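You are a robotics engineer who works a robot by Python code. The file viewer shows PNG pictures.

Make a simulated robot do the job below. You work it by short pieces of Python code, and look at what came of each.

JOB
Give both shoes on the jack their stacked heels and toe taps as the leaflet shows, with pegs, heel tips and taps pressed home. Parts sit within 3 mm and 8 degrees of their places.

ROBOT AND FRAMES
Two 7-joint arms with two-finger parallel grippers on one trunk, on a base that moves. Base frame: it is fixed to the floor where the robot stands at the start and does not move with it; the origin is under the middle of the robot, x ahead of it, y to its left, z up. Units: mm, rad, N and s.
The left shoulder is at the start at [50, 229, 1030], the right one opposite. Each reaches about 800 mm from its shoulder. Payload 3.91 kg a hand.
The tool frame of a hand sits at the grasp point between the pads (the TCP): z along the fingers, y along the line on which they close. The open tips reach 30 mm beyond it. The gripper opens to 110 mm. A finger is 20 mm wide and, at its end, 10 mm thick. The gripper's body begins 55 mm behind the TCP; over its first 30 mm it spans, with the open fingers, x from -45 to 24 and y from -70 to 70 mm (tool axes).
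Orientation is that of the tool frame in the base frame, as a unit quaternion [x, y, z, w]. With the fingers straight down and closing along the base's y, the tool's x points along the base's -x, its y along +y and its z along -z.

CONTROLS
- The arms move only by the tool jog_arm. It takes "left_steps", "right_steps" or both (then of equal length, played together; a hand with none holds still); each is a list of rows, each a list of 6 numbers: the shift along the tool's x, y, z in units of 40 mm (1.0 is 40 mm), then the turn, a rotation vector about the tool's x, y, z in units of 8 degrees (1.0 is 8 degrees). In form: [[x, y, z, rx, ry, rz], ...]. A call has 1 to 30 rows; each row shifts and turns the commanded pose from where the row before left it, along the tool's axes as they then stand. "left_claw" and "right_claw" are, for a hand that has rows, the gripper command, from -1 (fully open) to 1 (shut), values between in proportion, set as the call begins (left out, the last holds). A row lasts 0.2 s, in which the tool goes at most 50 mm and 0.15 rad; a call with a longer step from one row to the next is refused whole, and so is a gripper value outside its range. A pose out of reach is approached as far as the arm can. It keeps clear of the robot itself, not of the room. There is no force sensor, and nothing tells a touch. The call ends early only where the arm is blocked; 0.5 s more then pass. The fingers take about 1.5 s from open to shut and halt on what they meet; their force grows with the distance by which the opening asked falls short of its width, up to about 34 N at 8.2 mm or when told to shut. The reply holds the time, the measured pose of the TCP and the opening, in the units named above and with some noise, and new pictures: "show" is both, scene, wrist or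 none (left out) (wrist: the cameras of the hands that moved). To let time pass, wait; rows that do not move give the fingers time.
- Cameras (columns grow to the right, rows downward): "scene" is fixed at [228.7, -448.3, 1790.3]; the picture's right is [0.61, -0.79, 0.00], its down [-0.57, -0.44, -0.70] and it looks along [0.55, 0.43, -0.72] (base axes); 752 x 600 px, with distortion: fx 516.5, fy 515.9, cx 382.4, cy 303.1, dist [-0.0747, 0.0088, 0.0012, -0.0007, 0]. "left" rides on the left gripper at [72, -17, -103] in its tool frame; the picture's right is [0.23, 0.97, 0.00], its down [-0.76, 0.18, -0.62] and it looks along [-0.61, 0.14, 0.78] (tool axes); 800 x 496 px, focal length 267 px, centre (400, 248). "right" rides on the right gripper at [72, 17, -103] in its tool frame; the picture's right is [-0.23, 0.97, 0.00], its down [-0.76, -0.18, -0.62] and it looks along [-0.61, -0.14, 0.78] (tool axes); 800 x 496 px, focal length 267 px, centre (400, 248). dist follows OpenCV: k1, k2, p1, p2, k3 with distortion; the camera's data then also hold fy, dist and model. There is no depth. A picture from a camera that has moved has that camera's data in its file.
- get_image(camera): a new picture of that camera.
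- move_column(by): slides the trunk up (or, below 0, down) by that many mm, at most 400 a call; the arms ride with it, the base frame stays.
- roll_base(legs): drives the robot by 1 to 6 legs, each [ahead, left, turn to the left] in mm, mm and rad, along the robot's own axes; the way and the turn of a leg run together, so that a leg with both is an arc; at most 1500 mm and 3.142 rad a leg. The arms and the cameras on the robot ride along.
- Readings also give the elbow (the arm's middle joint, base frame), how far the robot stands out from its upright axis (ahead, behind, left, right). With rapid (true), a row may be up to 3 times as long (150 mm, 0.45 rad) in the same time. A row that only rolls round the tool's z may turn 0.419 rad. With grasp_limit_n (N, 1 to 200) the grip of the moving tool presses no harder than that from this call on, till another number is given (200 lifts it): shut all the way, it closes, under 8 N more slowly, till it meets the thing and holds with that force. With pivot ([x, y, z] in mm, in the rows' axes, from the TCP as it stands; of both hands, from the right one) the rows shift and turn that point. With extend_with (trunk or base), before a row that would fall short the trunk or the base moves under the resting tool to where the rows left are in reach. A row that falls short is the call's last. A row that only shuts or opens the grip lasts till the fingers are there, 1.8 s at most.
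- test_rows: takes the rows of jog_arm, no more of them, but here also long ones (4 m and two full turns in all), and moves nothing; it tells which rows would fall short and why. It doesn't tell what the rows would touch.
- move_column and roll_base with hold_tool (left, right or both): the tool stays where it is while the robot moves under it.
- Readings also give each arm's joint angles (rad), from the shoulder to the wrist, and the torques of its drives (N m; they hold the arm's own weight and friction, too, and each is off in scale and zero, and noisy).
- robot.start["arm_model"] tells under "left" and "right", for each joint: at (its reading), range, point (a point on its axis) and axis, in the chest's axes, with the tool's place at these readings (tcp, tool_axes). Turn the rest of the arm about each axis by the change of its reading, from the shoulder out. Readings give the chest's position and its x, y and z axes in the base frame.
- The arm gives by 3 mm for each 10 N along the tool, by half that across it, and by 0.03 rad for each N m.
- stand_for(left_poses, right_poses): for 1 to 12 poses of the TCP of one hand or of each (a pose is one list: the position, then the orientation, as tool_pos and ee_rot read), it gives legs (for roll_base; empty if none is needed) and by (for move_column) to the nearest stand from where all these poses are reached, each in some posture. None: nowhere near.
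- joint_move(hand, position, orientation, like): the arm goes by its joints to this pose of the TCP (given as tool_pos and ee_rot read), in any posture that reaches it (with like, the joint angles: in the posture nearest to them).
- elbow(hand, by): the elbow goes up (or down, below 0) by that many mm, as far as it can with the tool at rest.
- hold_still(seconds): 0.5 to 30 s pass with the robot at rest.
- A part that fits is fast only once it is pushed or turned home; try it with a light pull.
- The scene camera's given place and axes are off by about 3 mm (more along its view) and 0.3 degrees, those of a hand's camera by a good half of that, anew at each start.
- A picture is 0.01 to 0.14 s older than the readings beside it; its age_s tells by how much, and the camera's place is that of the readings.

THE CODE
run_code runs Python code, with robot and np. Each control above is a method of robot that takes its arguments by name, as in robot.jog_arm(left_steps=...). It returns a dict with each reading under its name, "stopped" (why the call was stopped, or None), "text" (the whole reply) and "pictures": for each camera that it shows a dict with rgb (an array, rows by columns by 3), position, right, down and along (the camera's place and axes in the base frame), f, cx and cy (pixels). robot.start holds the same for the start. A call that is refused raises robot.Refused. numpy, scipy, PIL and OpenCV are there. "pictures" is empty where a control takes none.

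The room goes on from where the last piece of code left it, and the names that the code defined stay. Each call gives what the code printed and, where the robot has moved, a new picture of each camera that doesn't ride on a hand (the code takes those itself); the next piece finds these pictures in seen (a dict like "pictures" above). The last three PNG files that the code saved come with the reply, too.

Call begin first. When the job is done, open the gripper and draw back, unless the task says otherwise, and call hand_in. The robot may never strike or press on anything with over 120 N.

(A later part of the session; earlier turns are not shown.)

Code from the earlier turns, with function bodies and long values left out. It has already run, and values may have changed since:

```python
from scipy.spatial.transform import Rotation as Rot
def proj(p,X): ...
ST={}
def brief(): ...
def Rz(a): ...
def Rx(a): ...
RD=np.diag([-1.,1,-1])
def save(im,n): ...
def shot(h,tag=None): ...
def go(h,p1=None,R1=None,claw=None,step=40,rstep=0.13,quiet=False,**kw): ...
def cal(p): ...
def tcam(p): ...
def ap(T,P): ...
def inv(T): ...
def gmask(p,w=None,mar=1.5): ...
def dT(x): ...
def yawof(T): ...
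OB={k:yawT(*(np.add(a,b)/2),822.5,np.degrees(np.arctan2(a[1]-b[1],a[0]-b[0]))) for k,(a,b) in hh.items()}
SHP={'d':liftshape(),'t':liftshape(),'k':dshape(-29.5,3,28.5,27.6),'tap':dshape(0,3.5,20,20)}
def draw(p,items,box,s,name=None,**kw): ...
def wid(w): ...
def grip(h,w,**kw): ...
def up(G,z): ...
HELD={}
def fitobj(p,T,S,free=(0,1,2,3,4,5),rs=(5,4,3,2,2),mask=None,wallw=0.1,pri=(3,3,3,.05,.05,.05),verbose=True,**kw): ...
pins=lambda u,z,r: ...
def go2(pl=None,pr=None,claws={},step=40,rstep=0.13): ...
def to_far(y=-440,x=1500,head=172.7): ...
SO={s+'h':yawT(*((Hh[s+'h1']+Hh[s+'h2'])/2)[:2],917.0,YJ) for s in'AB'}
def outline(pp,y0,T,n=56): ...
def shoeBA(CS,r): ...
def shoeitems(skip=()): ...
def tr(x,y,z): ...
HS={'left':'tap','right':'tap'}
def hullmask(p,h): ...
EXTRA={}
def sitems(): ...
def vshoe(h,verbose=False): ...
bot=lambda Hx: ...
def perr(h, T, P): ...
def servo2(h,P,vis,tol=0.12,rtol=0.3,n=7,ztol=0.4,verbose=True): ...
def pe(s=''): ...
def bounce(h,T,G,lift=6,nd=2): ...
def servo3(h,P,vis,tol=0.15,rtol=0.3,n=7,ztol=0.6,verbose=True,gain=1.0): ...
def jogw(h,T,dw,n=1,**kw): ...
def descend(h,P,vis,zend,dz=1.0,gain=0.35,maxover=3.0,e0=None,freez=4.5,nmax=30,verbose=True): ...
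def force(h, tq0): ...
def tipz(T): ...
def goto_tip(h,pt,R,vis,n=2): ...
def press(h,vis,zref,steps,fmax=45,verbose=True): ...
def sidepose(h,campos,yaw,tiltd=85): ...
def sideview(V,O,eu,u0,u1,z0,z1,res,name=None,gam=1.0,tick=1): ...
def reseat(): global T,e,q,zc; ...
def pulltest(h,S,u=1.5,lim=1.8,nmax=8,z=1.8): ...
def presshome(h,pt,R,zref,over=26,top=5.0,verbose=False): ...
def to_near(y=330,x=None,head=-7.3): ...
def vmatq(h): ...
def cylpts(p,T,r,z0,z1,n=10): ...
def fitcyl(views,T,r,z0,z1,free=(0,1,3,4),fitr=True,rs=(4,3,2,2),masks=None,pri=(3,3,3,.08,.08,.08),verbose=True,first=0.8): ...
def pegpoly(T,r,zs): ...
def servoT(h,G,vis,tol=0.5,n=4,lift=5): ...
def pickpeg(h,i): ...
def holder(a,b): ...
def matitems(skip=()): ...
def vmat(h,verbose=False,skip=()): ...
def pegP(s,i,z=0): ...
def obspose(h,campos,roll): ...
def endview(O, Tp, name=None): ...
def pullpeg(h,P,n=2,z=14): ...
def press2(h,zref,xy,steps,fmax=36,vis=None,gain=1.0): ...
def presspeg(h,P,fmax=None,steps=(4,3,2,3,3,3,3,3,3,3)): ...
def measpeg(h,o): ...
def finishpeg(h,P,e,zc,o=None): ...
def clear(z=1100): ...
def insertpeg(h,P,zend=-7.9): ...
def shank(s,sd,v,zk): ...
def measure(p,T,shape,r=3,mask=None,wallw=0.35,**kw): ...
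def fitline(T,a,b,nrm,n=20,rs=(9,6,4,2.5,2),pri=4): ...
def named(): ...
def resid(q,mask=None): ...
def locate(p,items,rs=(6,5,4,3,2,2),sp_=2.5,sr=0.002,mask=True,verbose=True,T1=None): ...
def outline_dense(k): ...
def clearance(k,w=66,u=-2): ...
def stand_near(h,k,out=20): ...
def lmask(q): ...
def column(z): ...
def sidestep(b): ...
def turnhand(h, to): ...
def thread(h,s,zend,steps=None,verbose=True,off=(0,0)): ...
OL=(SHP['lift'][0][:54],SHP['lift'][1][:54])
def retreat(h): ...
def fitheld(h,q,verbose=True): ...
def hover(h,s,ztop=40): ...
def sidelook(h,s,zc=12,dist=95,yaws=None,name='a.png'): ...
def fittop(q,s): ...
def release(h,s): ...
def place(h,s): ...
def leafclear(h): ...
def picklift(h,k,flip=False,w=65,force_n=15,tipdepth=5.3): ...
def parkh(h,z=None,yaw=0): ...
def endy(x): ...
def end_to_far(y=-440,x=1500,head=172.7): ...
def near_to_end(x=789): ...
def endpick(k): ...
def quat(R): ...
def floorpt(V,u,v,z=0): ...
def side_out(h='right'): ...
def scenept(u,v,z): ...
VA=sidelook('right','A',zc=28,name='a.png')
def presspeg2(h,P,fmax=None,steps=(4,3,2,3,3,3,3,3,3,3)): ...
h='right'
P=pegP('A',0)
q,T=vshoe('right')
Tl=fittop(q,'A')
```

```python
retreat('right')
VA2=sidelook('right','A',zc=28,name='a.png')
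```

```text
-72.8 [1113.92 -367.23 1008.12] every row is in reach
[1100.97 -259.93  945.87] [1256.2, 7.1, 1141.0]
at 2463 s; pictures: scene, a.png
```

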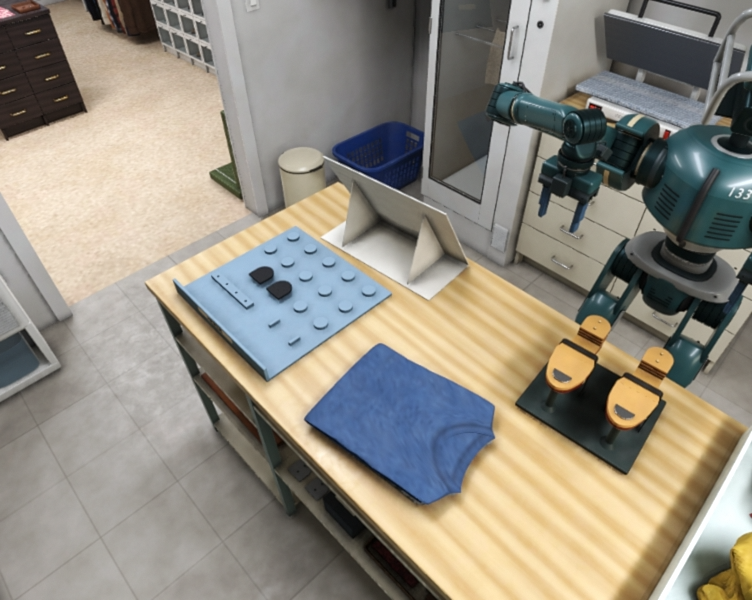

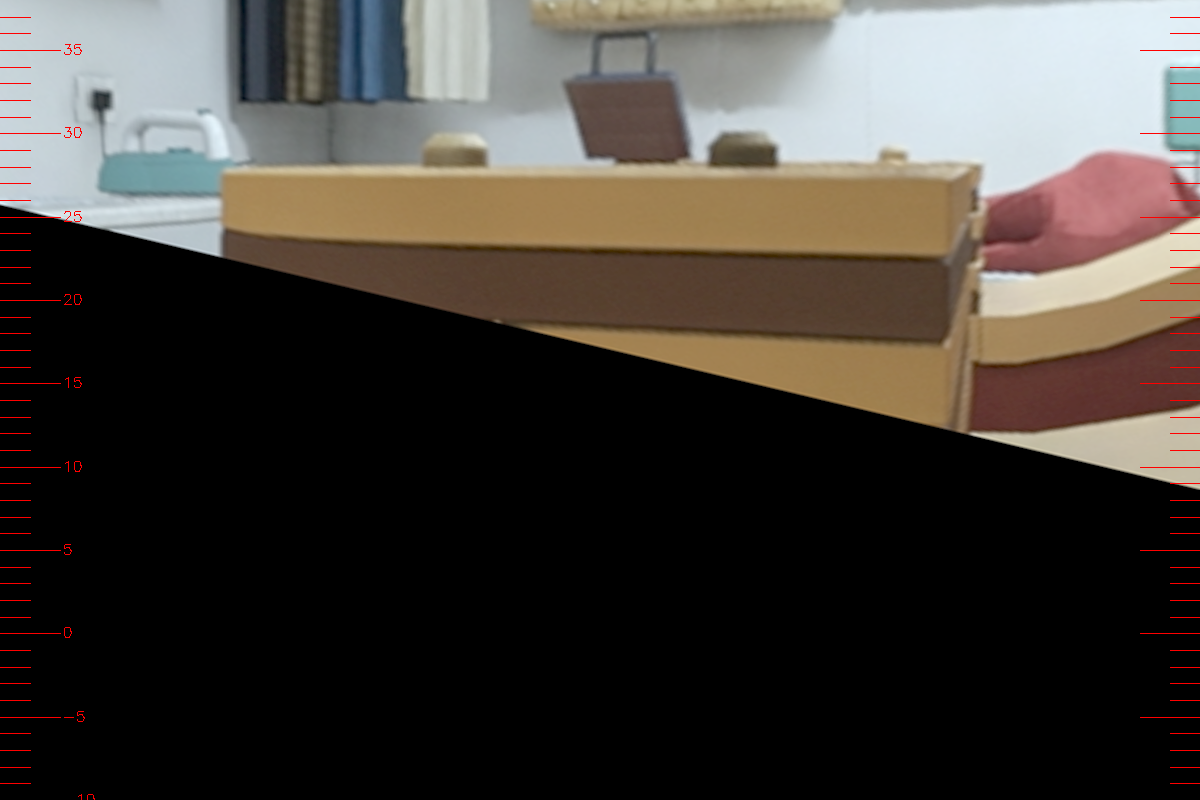

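```python
h='left';turnhand(h,180);grip(h,0,grasp_limit_n=200)
P=pegP('B',0);go(h,P[:3,3]+[0,0,30+70],Rz(-2.84)@RD)
q,T=vshoe(h,True);print(ap(T,[0,0,30])-P[:3,3])
q,T=presspeg2(h,pegP('B',0),fmax=34)
q,T=presspeg2(h,pegP('B',1),fmax=34)
jogw(h,T,[0,0,25],2);grip(h,66);q,T=vshoe(h);Tl=fittop(q,'B');draw(q,[(Tl,OL)],(320,90,490,240),3,'a.png')
retreat(h);brief()
```

```text
left at [1107.1 -495.2 1018. ] err [-1.14 -0.68  0.75] rot err deg 0.46 w 0.0
locate: n 165 med px 0.09 shift [ 2.37  1.1  -1.49] rot [-0.06  0.1  -0.07]
[-1.67 -0.83 69.26]
tip at [-0.06 -0.04 35.51] (174, np.float64(0.09854449723675889))
 press 31.15@-2N(0.2,0.0) 29.85@3N(0.0,0.1) 29.66@8N(-0.4,0.5) 29.55@14N(-1.0,0.3) 29.33@21N(-0.7,1.0) 29.01@26N(-0.4,1.1) 28.57@31N(0.0,-0.1) 28.21@38N(0.3,0.9) side cmd [ 2.63 -2.6 ]
tip at [ 0.29  0.44 35.47] (173, np.float64(0.1175547980869301))
 press 31.48@-1N(0.2,0.4) 30.09@4N(0.4,0.6) 29.87@9N(0.1,1.1) 29.53@14N(0.1,0.9) 29.57@21N(0.6,1.1) 29.10@26N(0.4,1.3) 28.60@34N(-0.5,0.9) 28.16@40N(0.3,1.3) side cmd [ 1.45 -2.4 ]
fitobj n 54 med px 0.18 d [0.11 0.02 0.  ] [ 0.    0.   -0.23]
t 2508.5 base [1504.1, -440.4, 3.017] chest [1501.2, -440.4, 1179.3] out [426.0, 295.0, 515.0, 513.0] stop None
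  left [1100.3, -587.8, 1172.3] [0.998, -0.066, 0.0, 0.0] w 66.1 q [2.019, 0.869, -1.497, 1.943, -1.138, 1.841, -2.0] el [1201.2, -856.9, 1273.2]
  right [1150.9, -193.2, 1171.2] [0.998, -0.065, 0.002, -0.003] w 66.0 q [2.037, 0.866, -1.525, 1.936, -1.133, 1.833, -2.004] el [1318.5, 38.4, 1278.2]
at 2508 s; pictures: scene, a.png
```

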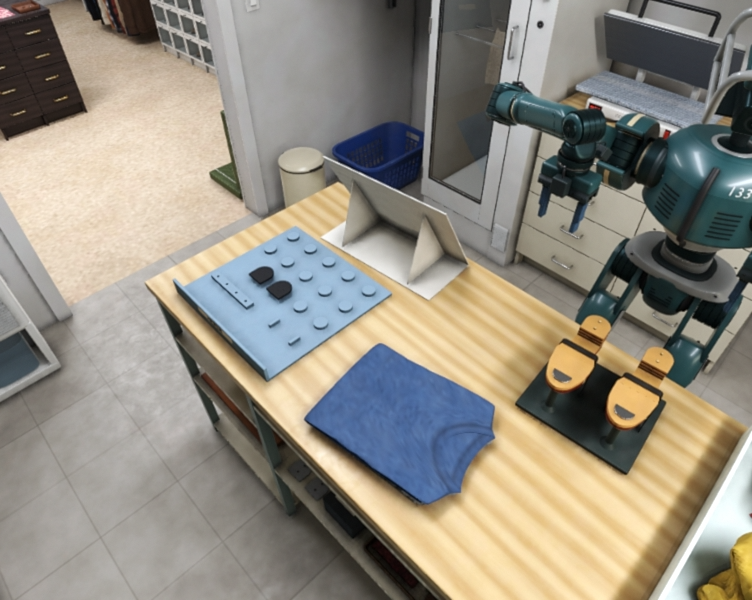

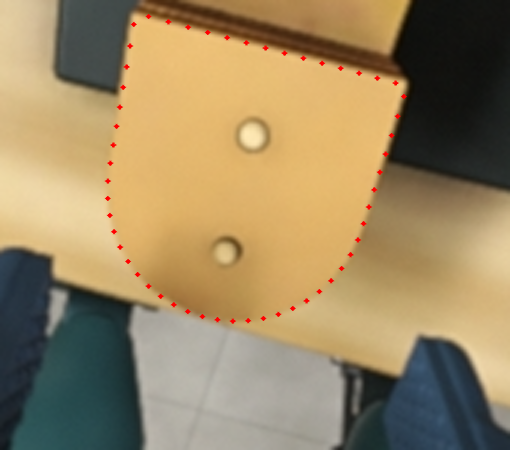

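```python
b=stand_near('right','k2');print(b, stand_near('left','k1'))
r=to_near(y=b[1],x=b[0]);column(1110)
k='k2';R=Rz(yawof(OB[k]))@RD;c=ap(OB[k],[-2,0,0])
go('right',[c[0],c[1],c[2]+75],R,claw=wid(80))
q,T=vmat('right',True);save(q['rgb'],'a.png')
draw(q,[(OB['k2'],SHP['k']),(OB['k1'],SHP['k'])],(290,60,630,240),4,'b.png',gam=.5)
print(SHP['k'][0].shape,SHP['lift'][0].shape,np.abs(SHP['k'][0][:54]-SHP['lift'][0][:54]).max())
```

```text
[344.42 714.33] [291.8 303.6]
base [1773.9  880.6] head 172.6 stop None
base [ 271.8 1084.2] head 172.4 stop None
base [252.5 726.9] head -7.0 stop None
base [344.6 712.8] head -7.2 stop None
right at [855.4 396.6 900.3] err [ 1.59 -1.44 -0.36] rot err deg 0.26 w 80.2
locate: n 101 med px 0.06 shift [0.91 0.11 0.41] rot [ 0.01 -0.03 -0.05]
(54, 3) (78, 3) 0.49935008206158726
at 2546 s; pictures: scene, a.png, b.png
```

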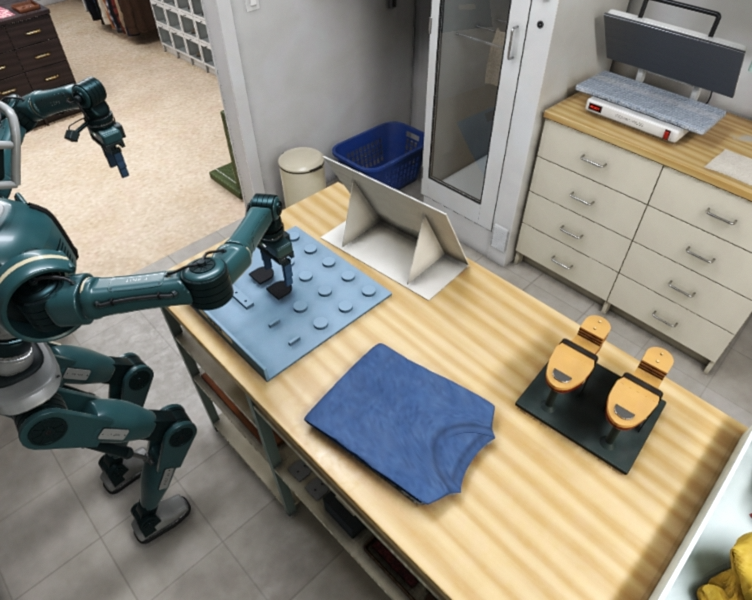

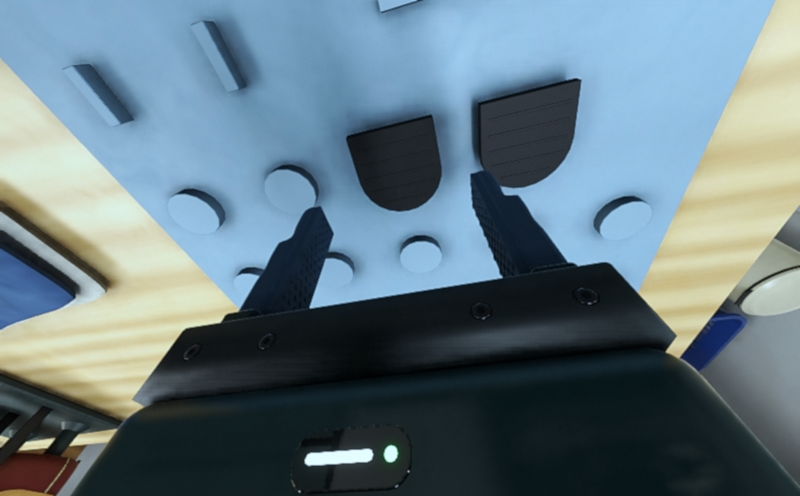

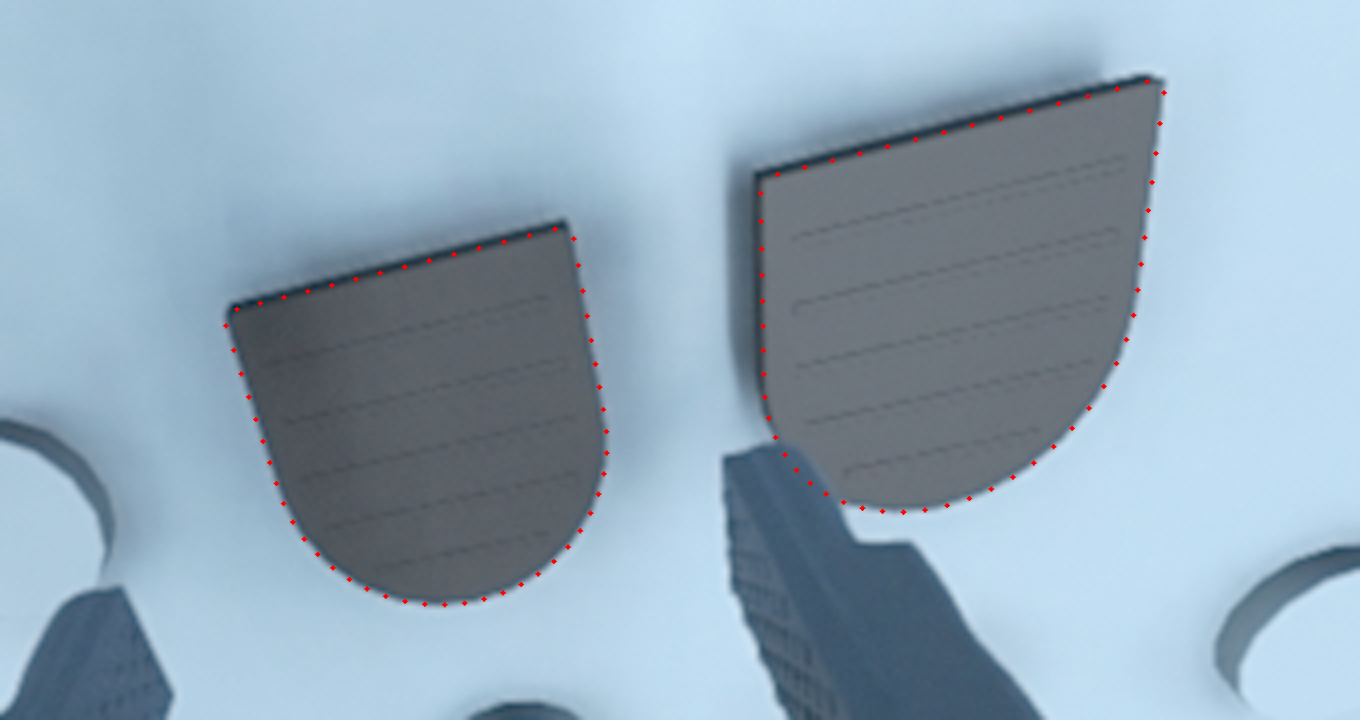

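```python
K_old=SHP['k'];TK=6.5
for k in('k1','k2'): OB[k]=OB[k]@tr(0.47,0,0)
P_=SHP['lift'][0][:54].copy();N_=SHP['lift'][1][:54].copy();flat=N_[:,0]<-.99;P_[flat,2]=-TK
SHP['k']=(P_,N_)
Tk=fitobj(q,OB['k2'],SHP['k'],free=(0,1,2,5),mask=gmask(q),wallw=1,rs=(3,2,2))
idx,Q,n,w=measure(q,Tk,SHP['k'],2,gmask(q),wallw=1);res=((Q-proj(q,ap(Tk,P_[idx])))*n).sum(1);print(res.round(2))
def fitheld(h,q,verbose=True):
    return fitobj(tcam(q),HELD[h],SHP[HS[h]],free=(0,1,4,5),rs=(4,3,2,2),mask=lmask(q),pri=(2,2,.1,.004,.02,.05),verbose=verbose,wallw=1 if HS[h]=='k' else .1)
print(picklift('right','k2',tipdepth=5.6));brief()
```

```text
fitobj n 54 med px 0.12 d [ 0.31 -0.04 -0.29] [ 0.    0.   -0.06]
[ 0.02 -0.02  0.1  -0.02  0.03 -0.02 -0.02 -0.12  0.   -0.13 -0.06 -0.22 -0.25 -0.13 -0.28 -0.23 -0.24 -0.17 -0.13 -0.06 -0.1   0.    0.12  0.18
 -0.08 -0.07 -0.12 -0.04 -0.   -0.08 -0.04 -0.04 -0.01 -0.12 -0.03 -0.16 -0.1  -0.16  0.1   0.15  0.14  0.18  0.19  0.16  0.17  0.22  0.22  0.25
  0.18  0.2   0.25  0.28  0.28  0.09]
k2 clearance 12.2
arm axis to leaflet (286, array([ 854.,  398., 1049.]))
servo right iters 1 err [0.36 0.39 0.62] rot 0.09 fit n 102 px 0.07
servo right iters 1 err [-0.18  0.04 -0.47] rot 0.04 fit n 95 px 0.07
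w 57.2
fitobj n 41 med px 0.05 d [ 0.28 -0.34  0.  ] [ 0.    1.1  -0.01]
held [-2.11 -0.34 24.87] w 57.2
True
t 2555.5 base [343.3, 714.0, -0.123] chest [345.2, 714.7, 1106.1] out [592.0, 295.0, 514.0, 484.0] stop None
  left [744.9, 863.7, 1103.6] [0.063, 0.998, 0.0, 0.0] w 66.1 q [2.023, 0.866, -1.491, 1.936, -1.133, 1.85, -1.998] el [642.4, 1132.3, 1202.8]
  right [852.2, 399.4, 909.4] [0.064, 0.998, 0.0, 0.0] w 57.2 q [1.648, 0.716, -1.717, 1.388, -1.496, 1.487, -2.475] el [585.7, 261.3, 1124.4]
at 2556 s; pictures: scene, right.png
```

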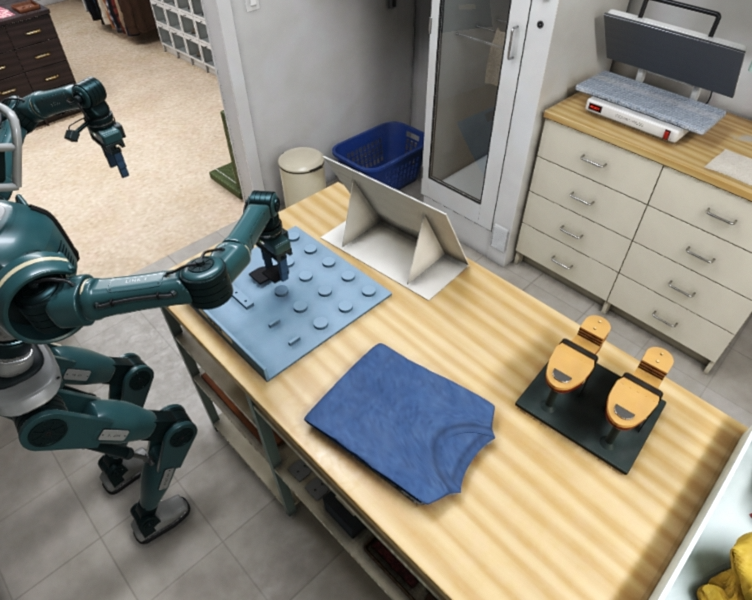

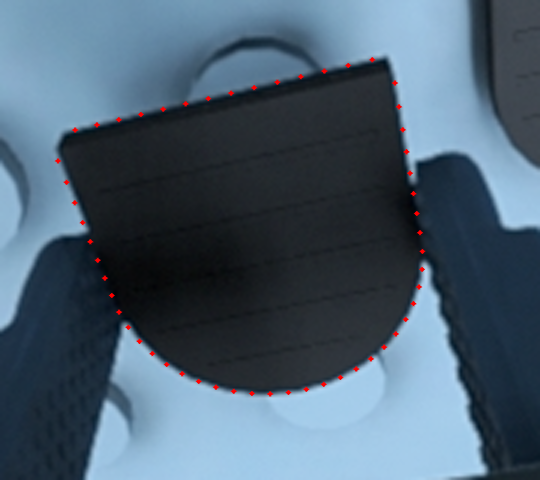

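```python
parkh('right')
r=sidestep(stand_near('left','k1'))
if not r['stopped']:
    k='k1';R=Rz(yawof(OB[k]))@RD;c=ap(OB[k],[-2,0,0])
    go('left',[c[0],c[1],c[2]+75],R,claw=wid(80))
    q,T=vmat('left',True);fitobj(q,OB['k1'],SHP['k'],free=(0,1,2,5),mask=gmask(q),wallw=1,rs=(3,2,2))
    print(picklift('left','k1',tipdepth=5.6))
brief()
```

```text
base [291.4 309. ] head -7.1 stop None
left at [866.1 482.1 901.6] err [0.96 0.92 0.94] rot err deg 0.28 w 80.2
locate: n 115 med px 0.09 shift [ 3.06  1.53 -0.08] rot [-0.07  0.01 -0.09]
fitobj n 54 med px 0.08 d [ 0.89  0.06 -1.3 ] [0.   0.   0.08]
k1 clearance 1000000000.0
arm axis to leaflet (280, array([ 865.,  480., 1049.]))
servo left iters 2 err [-0.12 -0.36  0.08] rot 0.21 fit n 111 px 0.12
servo left iters 1 err [ 0.05 -0.41  0.39] rot 0.33 fit n 111 px 0.11
w 57.4
fitobj n 40 med px 0.06 d [0.51 0.67 0.  ] [0.   1.68 0.1 ]
held [-2.67  0.29 24.01] w 57.4
True
t 2575.7 base [291.4, 308.3, -0.125] chest [292.2, 309.4, 1107.9] out [596.0, 295.0, 477.0, 514.0] stop None
  left [862.4, 481.2, 911.0] [0.063, 0.998, 0.0, -0.002] w 57.4 q [1.621, 0.693, -1.677, 1.368, -1.517, 1.51, -2.471] el [637.9, 681.3, 1118.4]
  right [644.4, 64.7, 1095.1] [0.064, 0.998, 0.001, 0.0] w 57.2 q [2.033, 0.871, -1.536, 1.946, -1.141, 1.813, -2.005] el [473.2, -170.2, 1205.5]
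at 2576 s; pictures: scene, left.png
```

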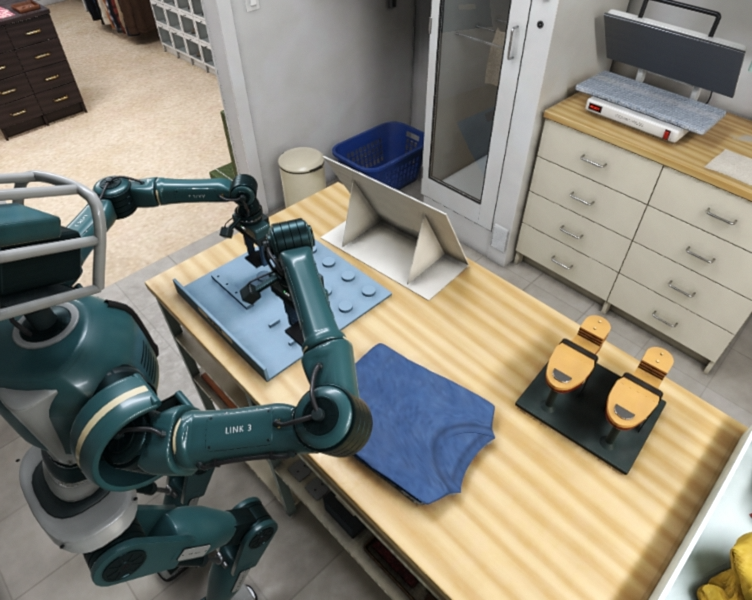

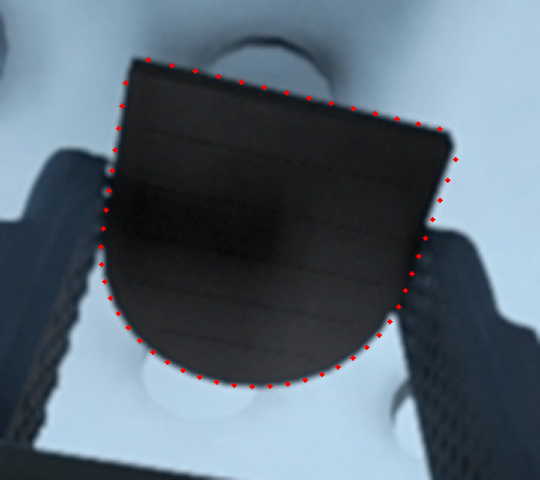

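```python
def fitheld(h,q,verbose=True,**kw):
    if HS[h]=='k': return fitobj(tcam(q),HELD[h],SHP['k'],free=(0,1,5),rs=(4,3,2,2),mask=lmask(q),pri=(2,2,.1,.004,.02,.05),verbose=verbose,wallw=1)
    return fitobj(tcam(q),HELD[h],SHP[HS[h]],free=(0,1,4,5),rs=(4,3,2,2),mask=lmask(q),pri=(2,2,.1,.004,.02,.05),verbose=verbose)
HELD['right']=HELD['right']@dT([0,0,0,0,np.radians(-1.1),0]);HELD['left']=HELD['left']@dT([0,0,-0.3,0,np.radians(-1.68),0])
q2=cal(shot('left'));HELD['left']=fitheld('left',q2)
parkh('left');column(1180)
for h in('right','left'):
    q2=cal(shot(h));Hn=fitheld(h,q2)
    if h=='right': HELD[h]=Hn
    print(h,HELD[h][:3,3],np.degrees(Rot.from_matrix(HELD[h][:3,:3]@RD.T).as_rotvec()))
    fitobj(tcam(q2),HELD[h],SHP['k'],free=(0,1,2,5),rs=(3,2,2),mask=lmask(q2),wallw=1)
r=to_far();brief()
```

```text
fitobj n 40 med px 0.59 d [ 0.2  -0.11  0.  ] [0. 0. 0.]
fitobj n 42 med px 0.26 d [0.09 0.02 0.  ] [ 0.    0.   -0.09]
right [-2.2  -0.32 24.87] [ 0.03 -0.02  0.11]
fitobj n 42 med px 0.06 d [ 0.33 -0.12 -0.9 ] [ 0.    0.   -0.02]
fitobj n 40 med px 0.54 d [0.11 0.13 0.  ] [0.   0.   0.17]
left [-2.86  0.19 24.31] [-0.08 -0.12  0.2 ]
fitobj n 40 med px 0.07 d [ 0.56  0.13 -1.2 ] [0.   0.   0.23]
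base [ 270.1 1074. ] head 173.5 stop None
base [1766.9  887. ] head 174.0 stop None
base [1702.7 -390.3] head 173.1 stop None
base [1498.4 -440.7] head 172.6 stop None
t 2617.0 base [1499.4, -440.2, 3.017] chest [1498.4, -440.7, 1181.1] out [427.0, 295.0, 516.0, 514.0] stop None
  left [1096.6, -591.3, 1167.8] [0.998, -0.064, -0.002, 0.0] w 57.4 q [2.007, 0.874, -1.499, 1.948, -1.154, 1.836, -2.004] el [1200.4, -860.4, 1272.4]
  right [1148.4, -194.9, 1167.2] [0.998, -0.066, 0.0, 0.001] w 57.2 q [2.032, 0.871, -1.534, 1.944, -1.141, 1.815, -2.005] el [1316.1, 40.9, 1277.1]
at 2617 s; pictures: scene
```

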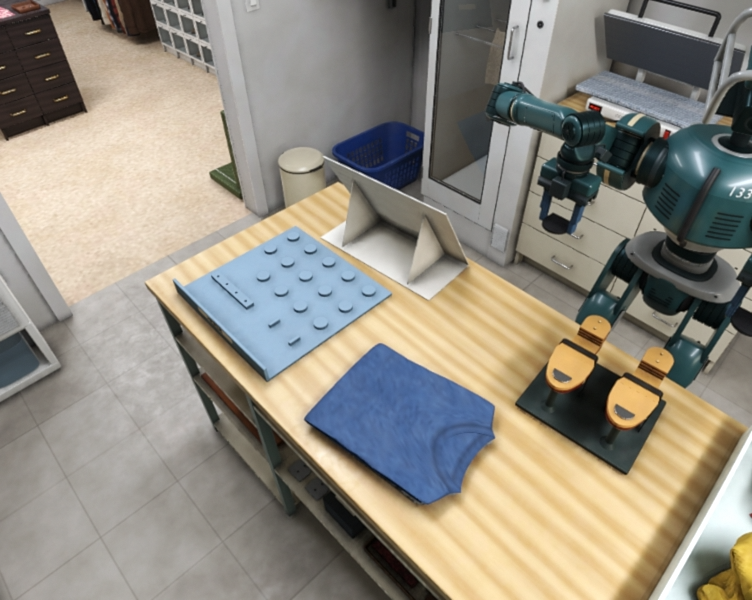

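```python
HELD['right']=HELD['right']@tr(0.2,-0.07,-0.55);HELD['left']=HELD['left']@tr(0.33,0.08,-0.7)
h,s='right','A'
turnhand(h,180);q,T=hover(h,s,42)
draw(q,[(T@HELD[h],SHP['k']),EXTRA['top'+s]],(310,115,490,285),5,'a.png',gam=.7)
```

```text
fitobj n 42 med px 0.09 d [-0.03  0.07  0.  ] [ 0.    0.   -0.02]
servo right iters 3 err [-0.12  0.27  0.56] rot [ 0.13  0.12 -0.27] fit n 144 px 0.16
at 2631 s; pictures: scene, a.png
```

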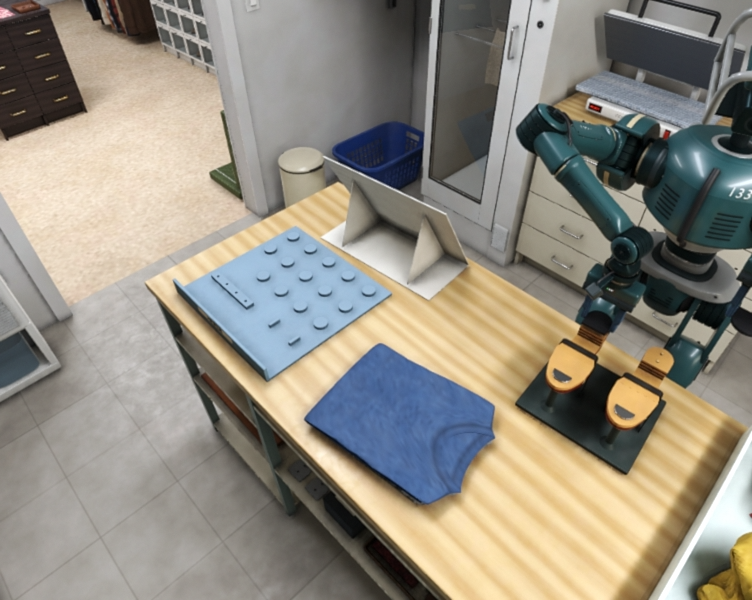

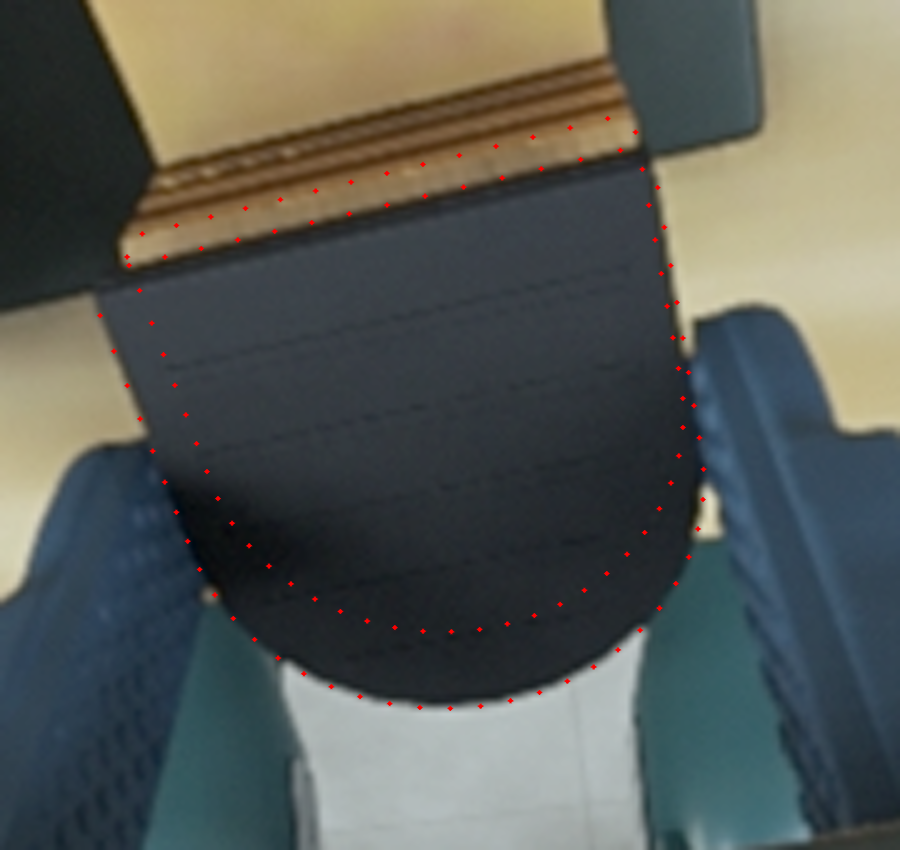

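```python
def lowertip(h,s,maxlag=3.0,off=(0,0),zmin=30):
    P=SO[s+'h']@tr(off[0],off[1],0);q,T=vshoe(h);e,re=perr(h,T,P);zc=e[2];tq0=np.array(ST[h+'_joint torques'])
    f=lambda q,H:fitobj(tcam(q),H,SHP['k'],rs=(3,2),mask=lmask(q),pri=(2,2,.05,.004,.05,.05),verbose=False,wallw=1)
    Hr=f(q,HELD[h])
    while e[2]-zc<maxlag and e[2]>zmin:
        c=-0.35*e[:2] if e[2]>37.3 else np.zeros(2)
        jogw(h,T,P[:3,:3]@[c[0],c[1],-1.2]);zc-=1.2;q,T=vshoe(h);e,re=perr(h,T,P)
        D=inv(Hr)@f(q,Hr);pit=np.degrees(Rot.from_matrix(D[:3,:3]).as_rotvec())[1]
        print('z %.2f xy(%.2f,%.2f) lag %.1f pitch %.1f dx %.2f F %.1f'%(e[2],e[0],e[1],e[2]-zc,pit,D[0,3],force(h,tq0)[2]),re)
        if abs(pit)>3.5 or ST['stopped']: break
    draw(q,[(SO[s+'h']@tr(0,0,33.5),SHP['k'])],(310,115,490,285),5,'a.png',gam=.7)
    return q,T,e,zc
q,T,e,zc=lowertip('right','A')
```

```text
z 40.79 xy(-0.09,0.29) lag -0.6 pitch 0.0 dx -0.01 F 0.4 [ 0.08  0.14 -0.32]
z 39.50 xy(-0.05,0.24) lag -0.7 pitch -0.0 dx -0.01 F 1.4 [ 0.02  0.11 -0.33]
z 38.78 xy(-0.42,-1.16) lag -0.2 pitch -0.1 dx -0.06 F 0.7 [ 0.14  0.12 -0.22]
z 38.05 xy(0.19,-0.41) lag 0.2 pitch -0.0 dx -0.01 F 2.6 [ 0.25  0.09 -0.21]
z 35.99 xy(-0.00,-0.07) lag -0.6 pitch 0.1 dx 0.02 F 1.4 [ 0.14  0.13 -0.26]
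z 34.44 xy(0.17,-0.14) lag -1.0 pitch 0.1 dx 0.05 F 1.5 [ 0.01  0.17 -0.31]
z 34.13 xy(0.38,-0.19) lag -0.1 pitch 0.2 dx 0.06 F 3.7 [ 0.01  0.16 -0.32]
z 33.01 xy(1.20,-0.36) lag 0.0 pitch 0.1 dx 0.03 F 6.4 [-0.06  0.04 -0.35]
z 32.93 xy(1.24,-0.34) lag 1.1 pitch 0.1 dx 0.03 F 5.6 [-0.07  0.01 -0.33]
z 33.42 xy(1.05,-0.28) lag 2.8 pitch 0.1 dx 0.02 F 8.4 [ 0.08  0.   -0.29]
z 33.33 xy(1.03,-0.29) lag 3.9 pitch 0.1 dx 0.09 F 11.1 [ 0.17  0.03 -0.32]
at 2642 s; pictures: scene, a.png
```

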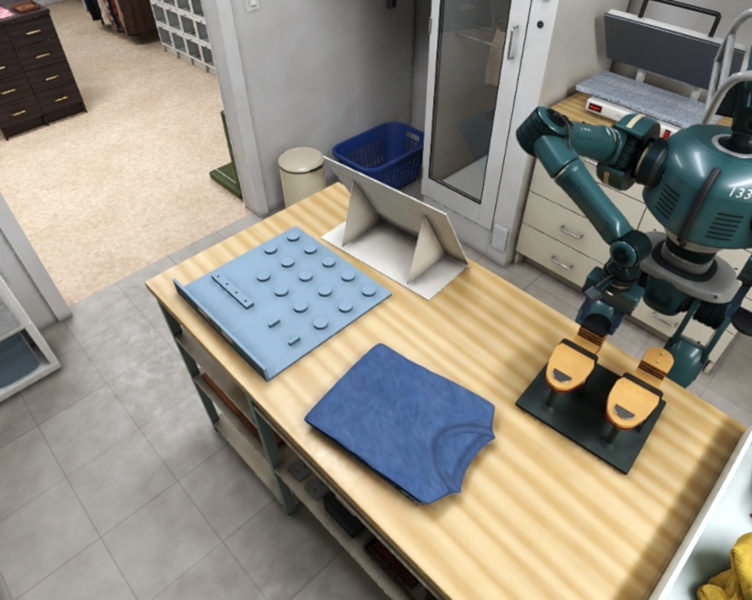

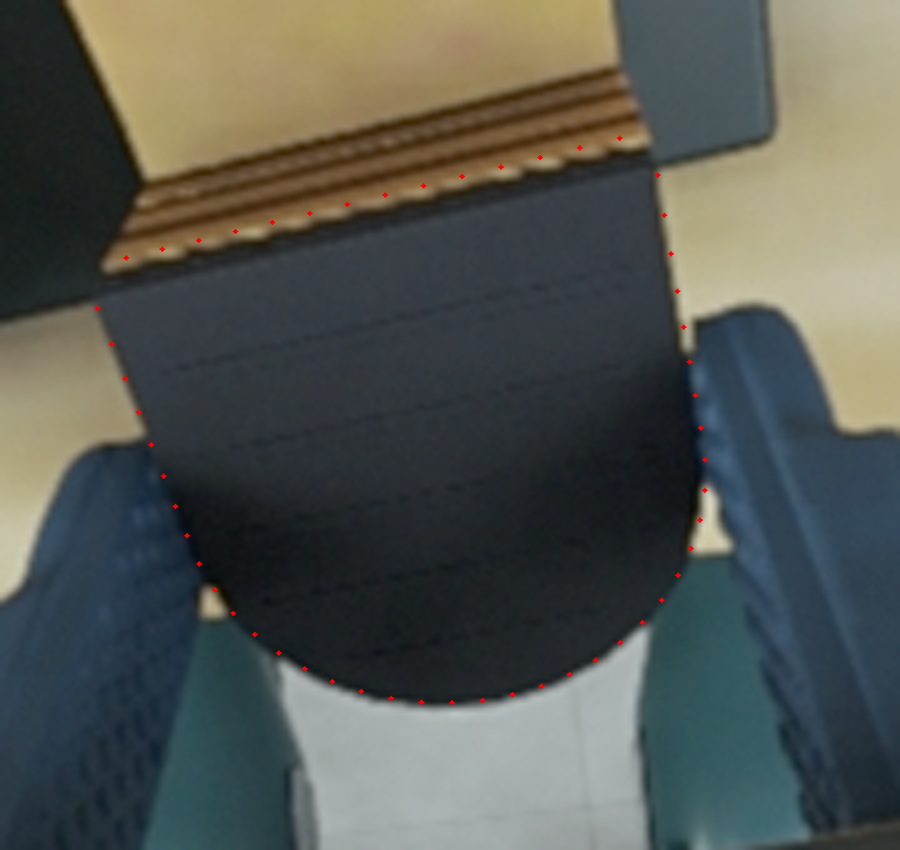

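```python
P=SO['Ah']
def st(h,P,d):
    global q,T
    jogw(h,T,P[:3,:3]@np.array(d,float));q,T=vshoe(h);e,re=perr(h,T,P);print(d,'->',e,re,q['q']);return e
e=st('right',P,[0,0,3.5])
e=st('right',P,[-0.8,0.2,1.3])
```

```text
[0, 0, 3.5] -> [ 1.19 -0.33 32.92] [ 0.04 -0.03 -0.35] (143, np.float64(0.147286423826891))
[-0.8, 0.2, 1.3] -> [ 1.18 -0.32 32.94] [ 0.04 -0.05 -0.35] (143, np.float64(0.14871511238813226))
at 2644 s; pictures: scene
```

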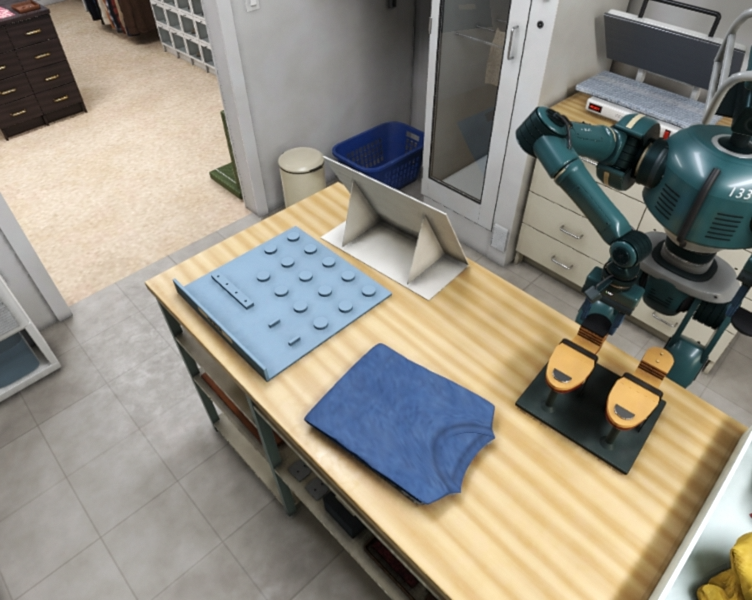

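```python
for i in range(3):
    e=st('right',P,[-0.2,0,1.1])
    if e[2]>33.7: break
draw(q,[(SO['Ah']@tr(0,0,e[2]),SHP['k'])],(310,115,490,285),5,'a.png',gam=.7)
```

```text
[-0.2, 0, 1.1] -> [ 0.97 -0.27 33.2 ] [ 0.12 -0.3  -0.3 ] (143, np.float64(0.13179543162386462))
[-0.2, 0, 1.1] -> [ 0.94 -0.28 33.28] [ 0.15 -0.34 -0.3 ] (143, np.float64(0.12672552080342933))
[-0.2, 0, 1.1] -> [ 0.94 -0.26 33.26] [ 0.13 -0.36 -0.29] (143, np.float64(0.1319971813019391))
at 2646 s; pictures: scene, a.png
```

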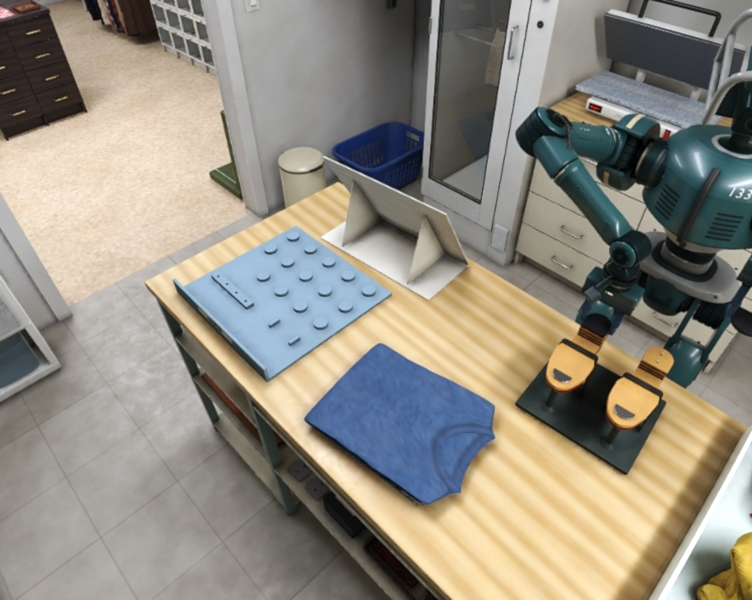

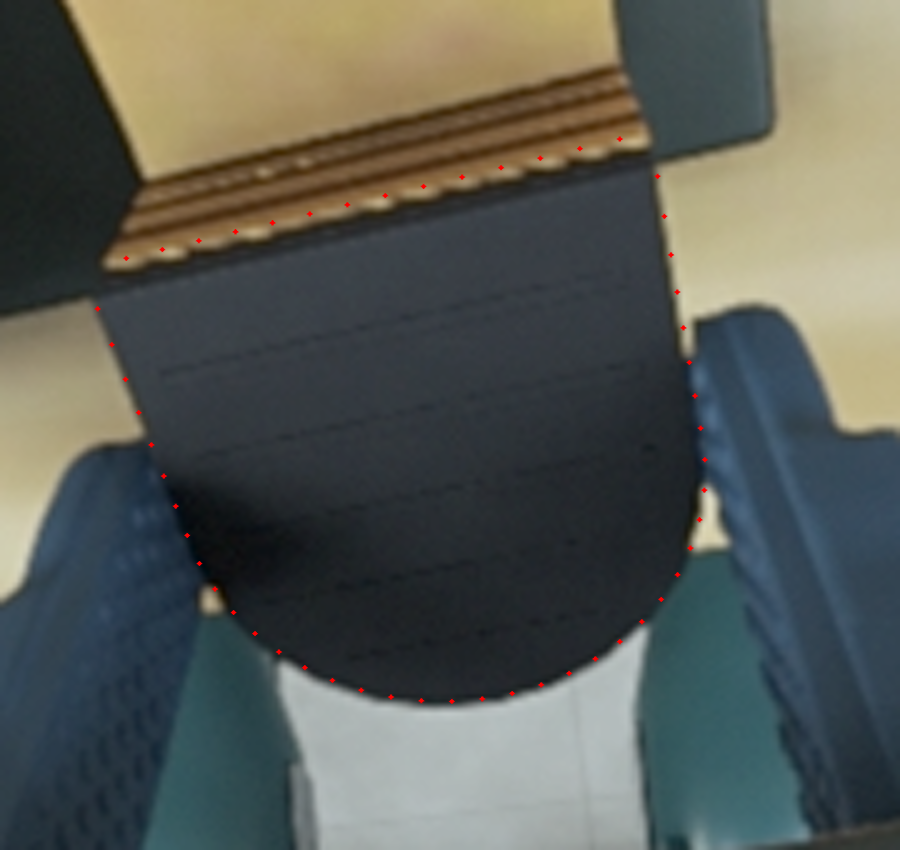

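```python
h='right';tq1=np.array(ST[h+'_joint torques'])
e=st(h,P,[0.6,0,-3.6]);print(force(h,tq1))
grip(h,68);HS[h]=None;EXTRA.pop('topA',None)
q,T=vshoe(h);print(perr(h,T,P),force(h,tq1))
jogw(h,T,[0,0,22],3);q,T=vshoe(h)
def fittip(q,s,free=(0,1,5)):
    Tt=fitobj(q,SO[s+'h']@tr(0,0,33.5),SHP['k'],free=free,rs=(4,3,2,2),mask=gmask(q),pri=(2,2,3,.02,.02,.03),minc=4,wallw=1);return Tt
Tt=fittip(q,'A');fittip(q,'A',(0,1,2,5));draw(q,[(Tt,SHP['k'])],(310,90,490,260),5,'a.png',gam=.7)
```

```text
[0.6, 0, -3.6] -> [ 0.94 -0.27 33.25] [ 0.1  -0.22 -0.29] (143, np.float64(0.1306621225455494))
[0.78 1.31 4.02]
(array([-1.31,  0.72, 33.38]), array([-0.19,  0.19, -0.23])) [4.21 0.62 5.03]
fitobj n 54 med px 0.32 d [ 0.91 -0.15  0.  ] [ 0.   0.  -0.1]
fitobj n 54 med px 0.10 d [ 1.29 -0.38 -1.14] [ 0.    0.   -0.07]
at 2651 s; pictures: scene, a.png
```

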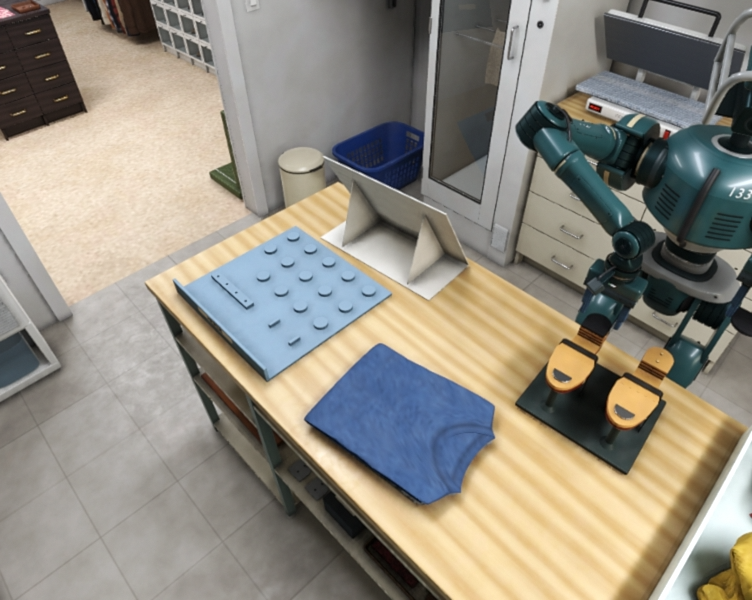

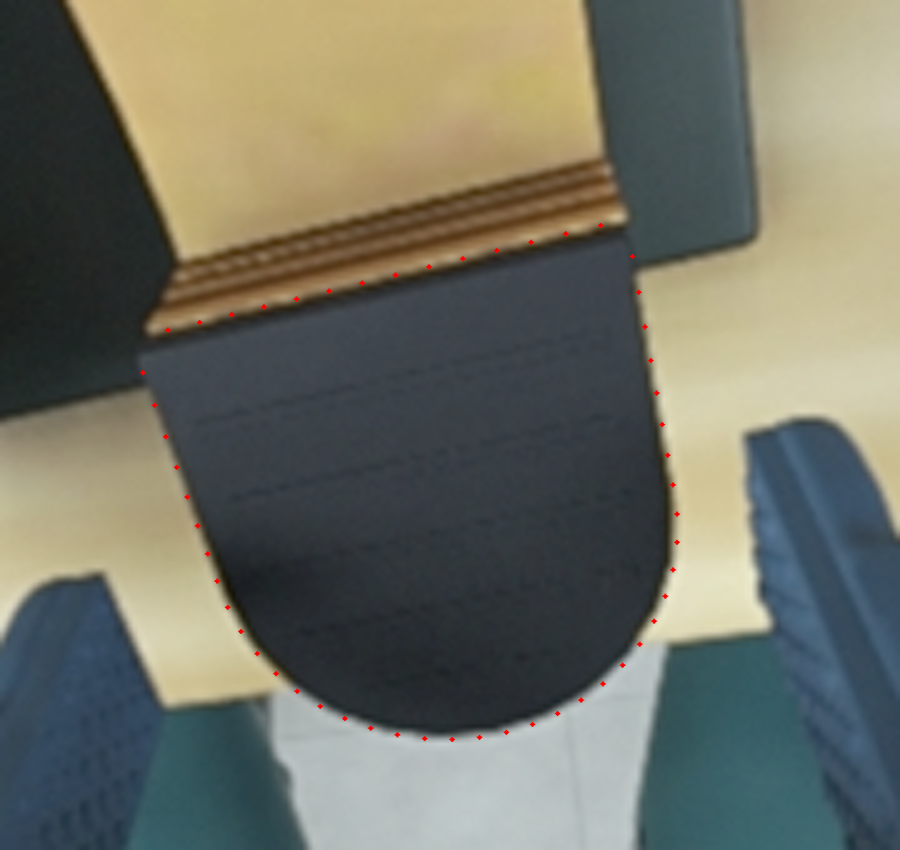

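```python
h='right'
EXTRA['topA']=(fittip(q,'A',(0,1,2,5)),SHP['k'])
grip(h,0,grasp_limit_n=200)
C=ap(SO['Ah'],[0,0,0])
q,T=goto_tip(h,C+[0,0,39.5],Rz(-2.84)@RD,vshoe,2);print(ap(T,[0,0,30])-C,q['q'])
q,T=press2(h,917.25,C[:2],(4,3,2,3,3,3,3,3,3,3,2),fmax=37)
jogw(h,T,[0,0,10],2);grip(h,68);q,T=vshoe(h);Tt=fittip(q,'A');fittip(q,'A',(0,1,2,5));draw(q,[(Tt,SHP['k'])],(310,90,490,260),5,'a.png',gam=.7)
```

```text
fitobj n 54 med px 0.10 d [ 1.29 -0.38 -1.14] [ 0.    0.   -0.07]
[-0.42  0.22 39.8 ] (181, np.float64(0.16633250640409603))
 press 35.72@1N(-0.4,0.2) 34.06@3N(-0.5,0.2) 34.01@7N(-0.5,0.2) 33.92@14N(-0.5,0.2) 33.88@18N(-0.5,0.2) 33.79@23N(-0.5,0.2) 33.72@27N(-0.4,0.2) 33.69@32N(-0.4,0.2) 33.68@36N(-0.5,0.2) 33.65@43N(-0.5,0.2) side cmd [-0.11  0.13]
fitobj n 53 med px 0.41 d [ 0.94 -0.27  0.  ] [ 0.    0.   -0.33]
fitobj n 53 med px 0.18 d [ 1.32 -0.36 -1.14] [ 0.    0.   -0.27]
at 2671 s; pictures: scene, a.png
```

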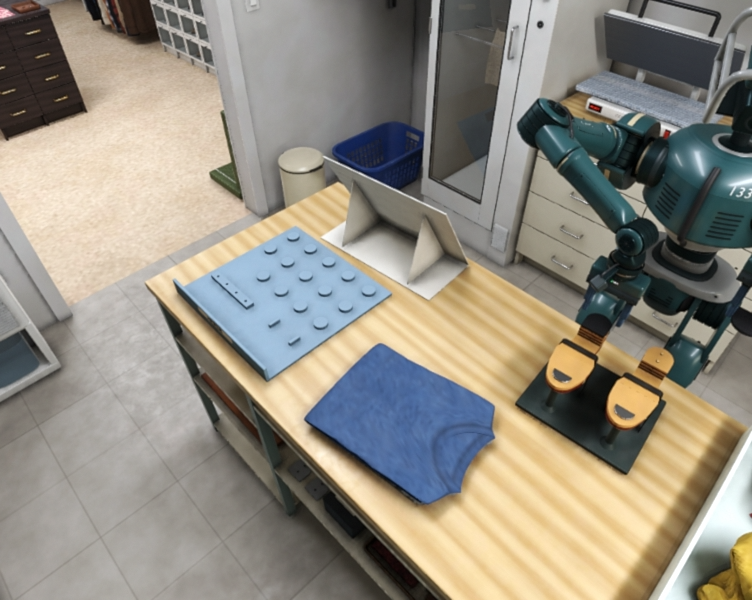

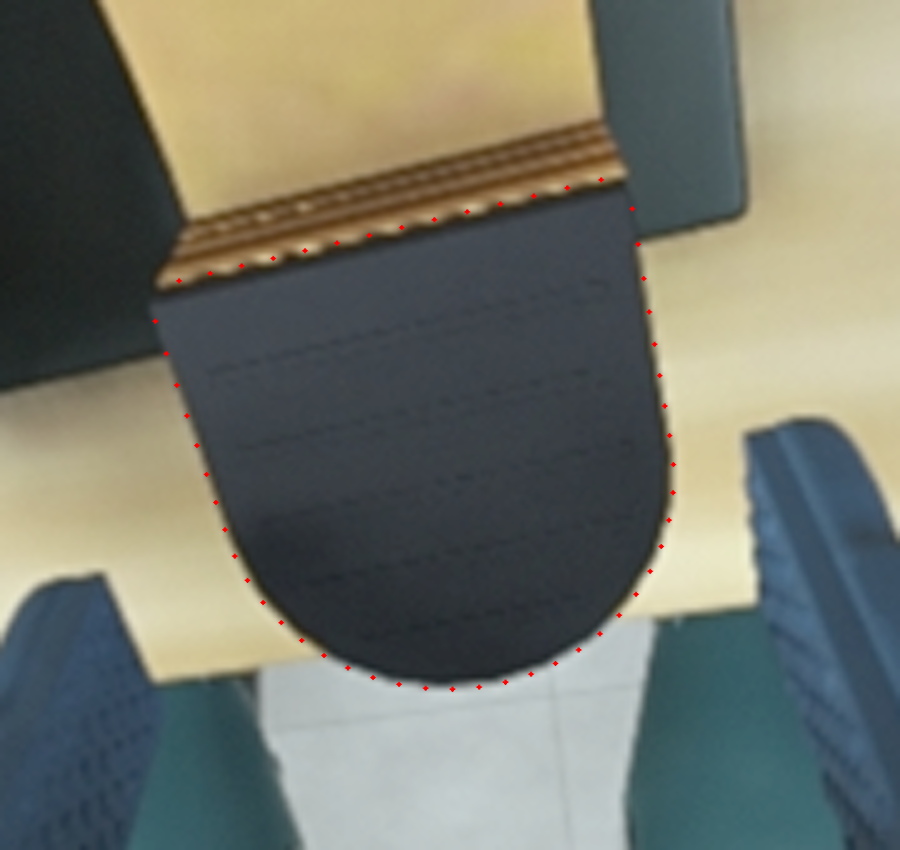

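```python
retreat('right')
VA3=sidelook('right','A',zc=22,name='a.png')
```

```text
-72.8 [1113.92 -367.23 1002.12] every row is in reach
[1101.57 -259.04  940.87] [1254.4, 4.3, 1141.9]
at 2699 s; pictures: scene, a.png
```

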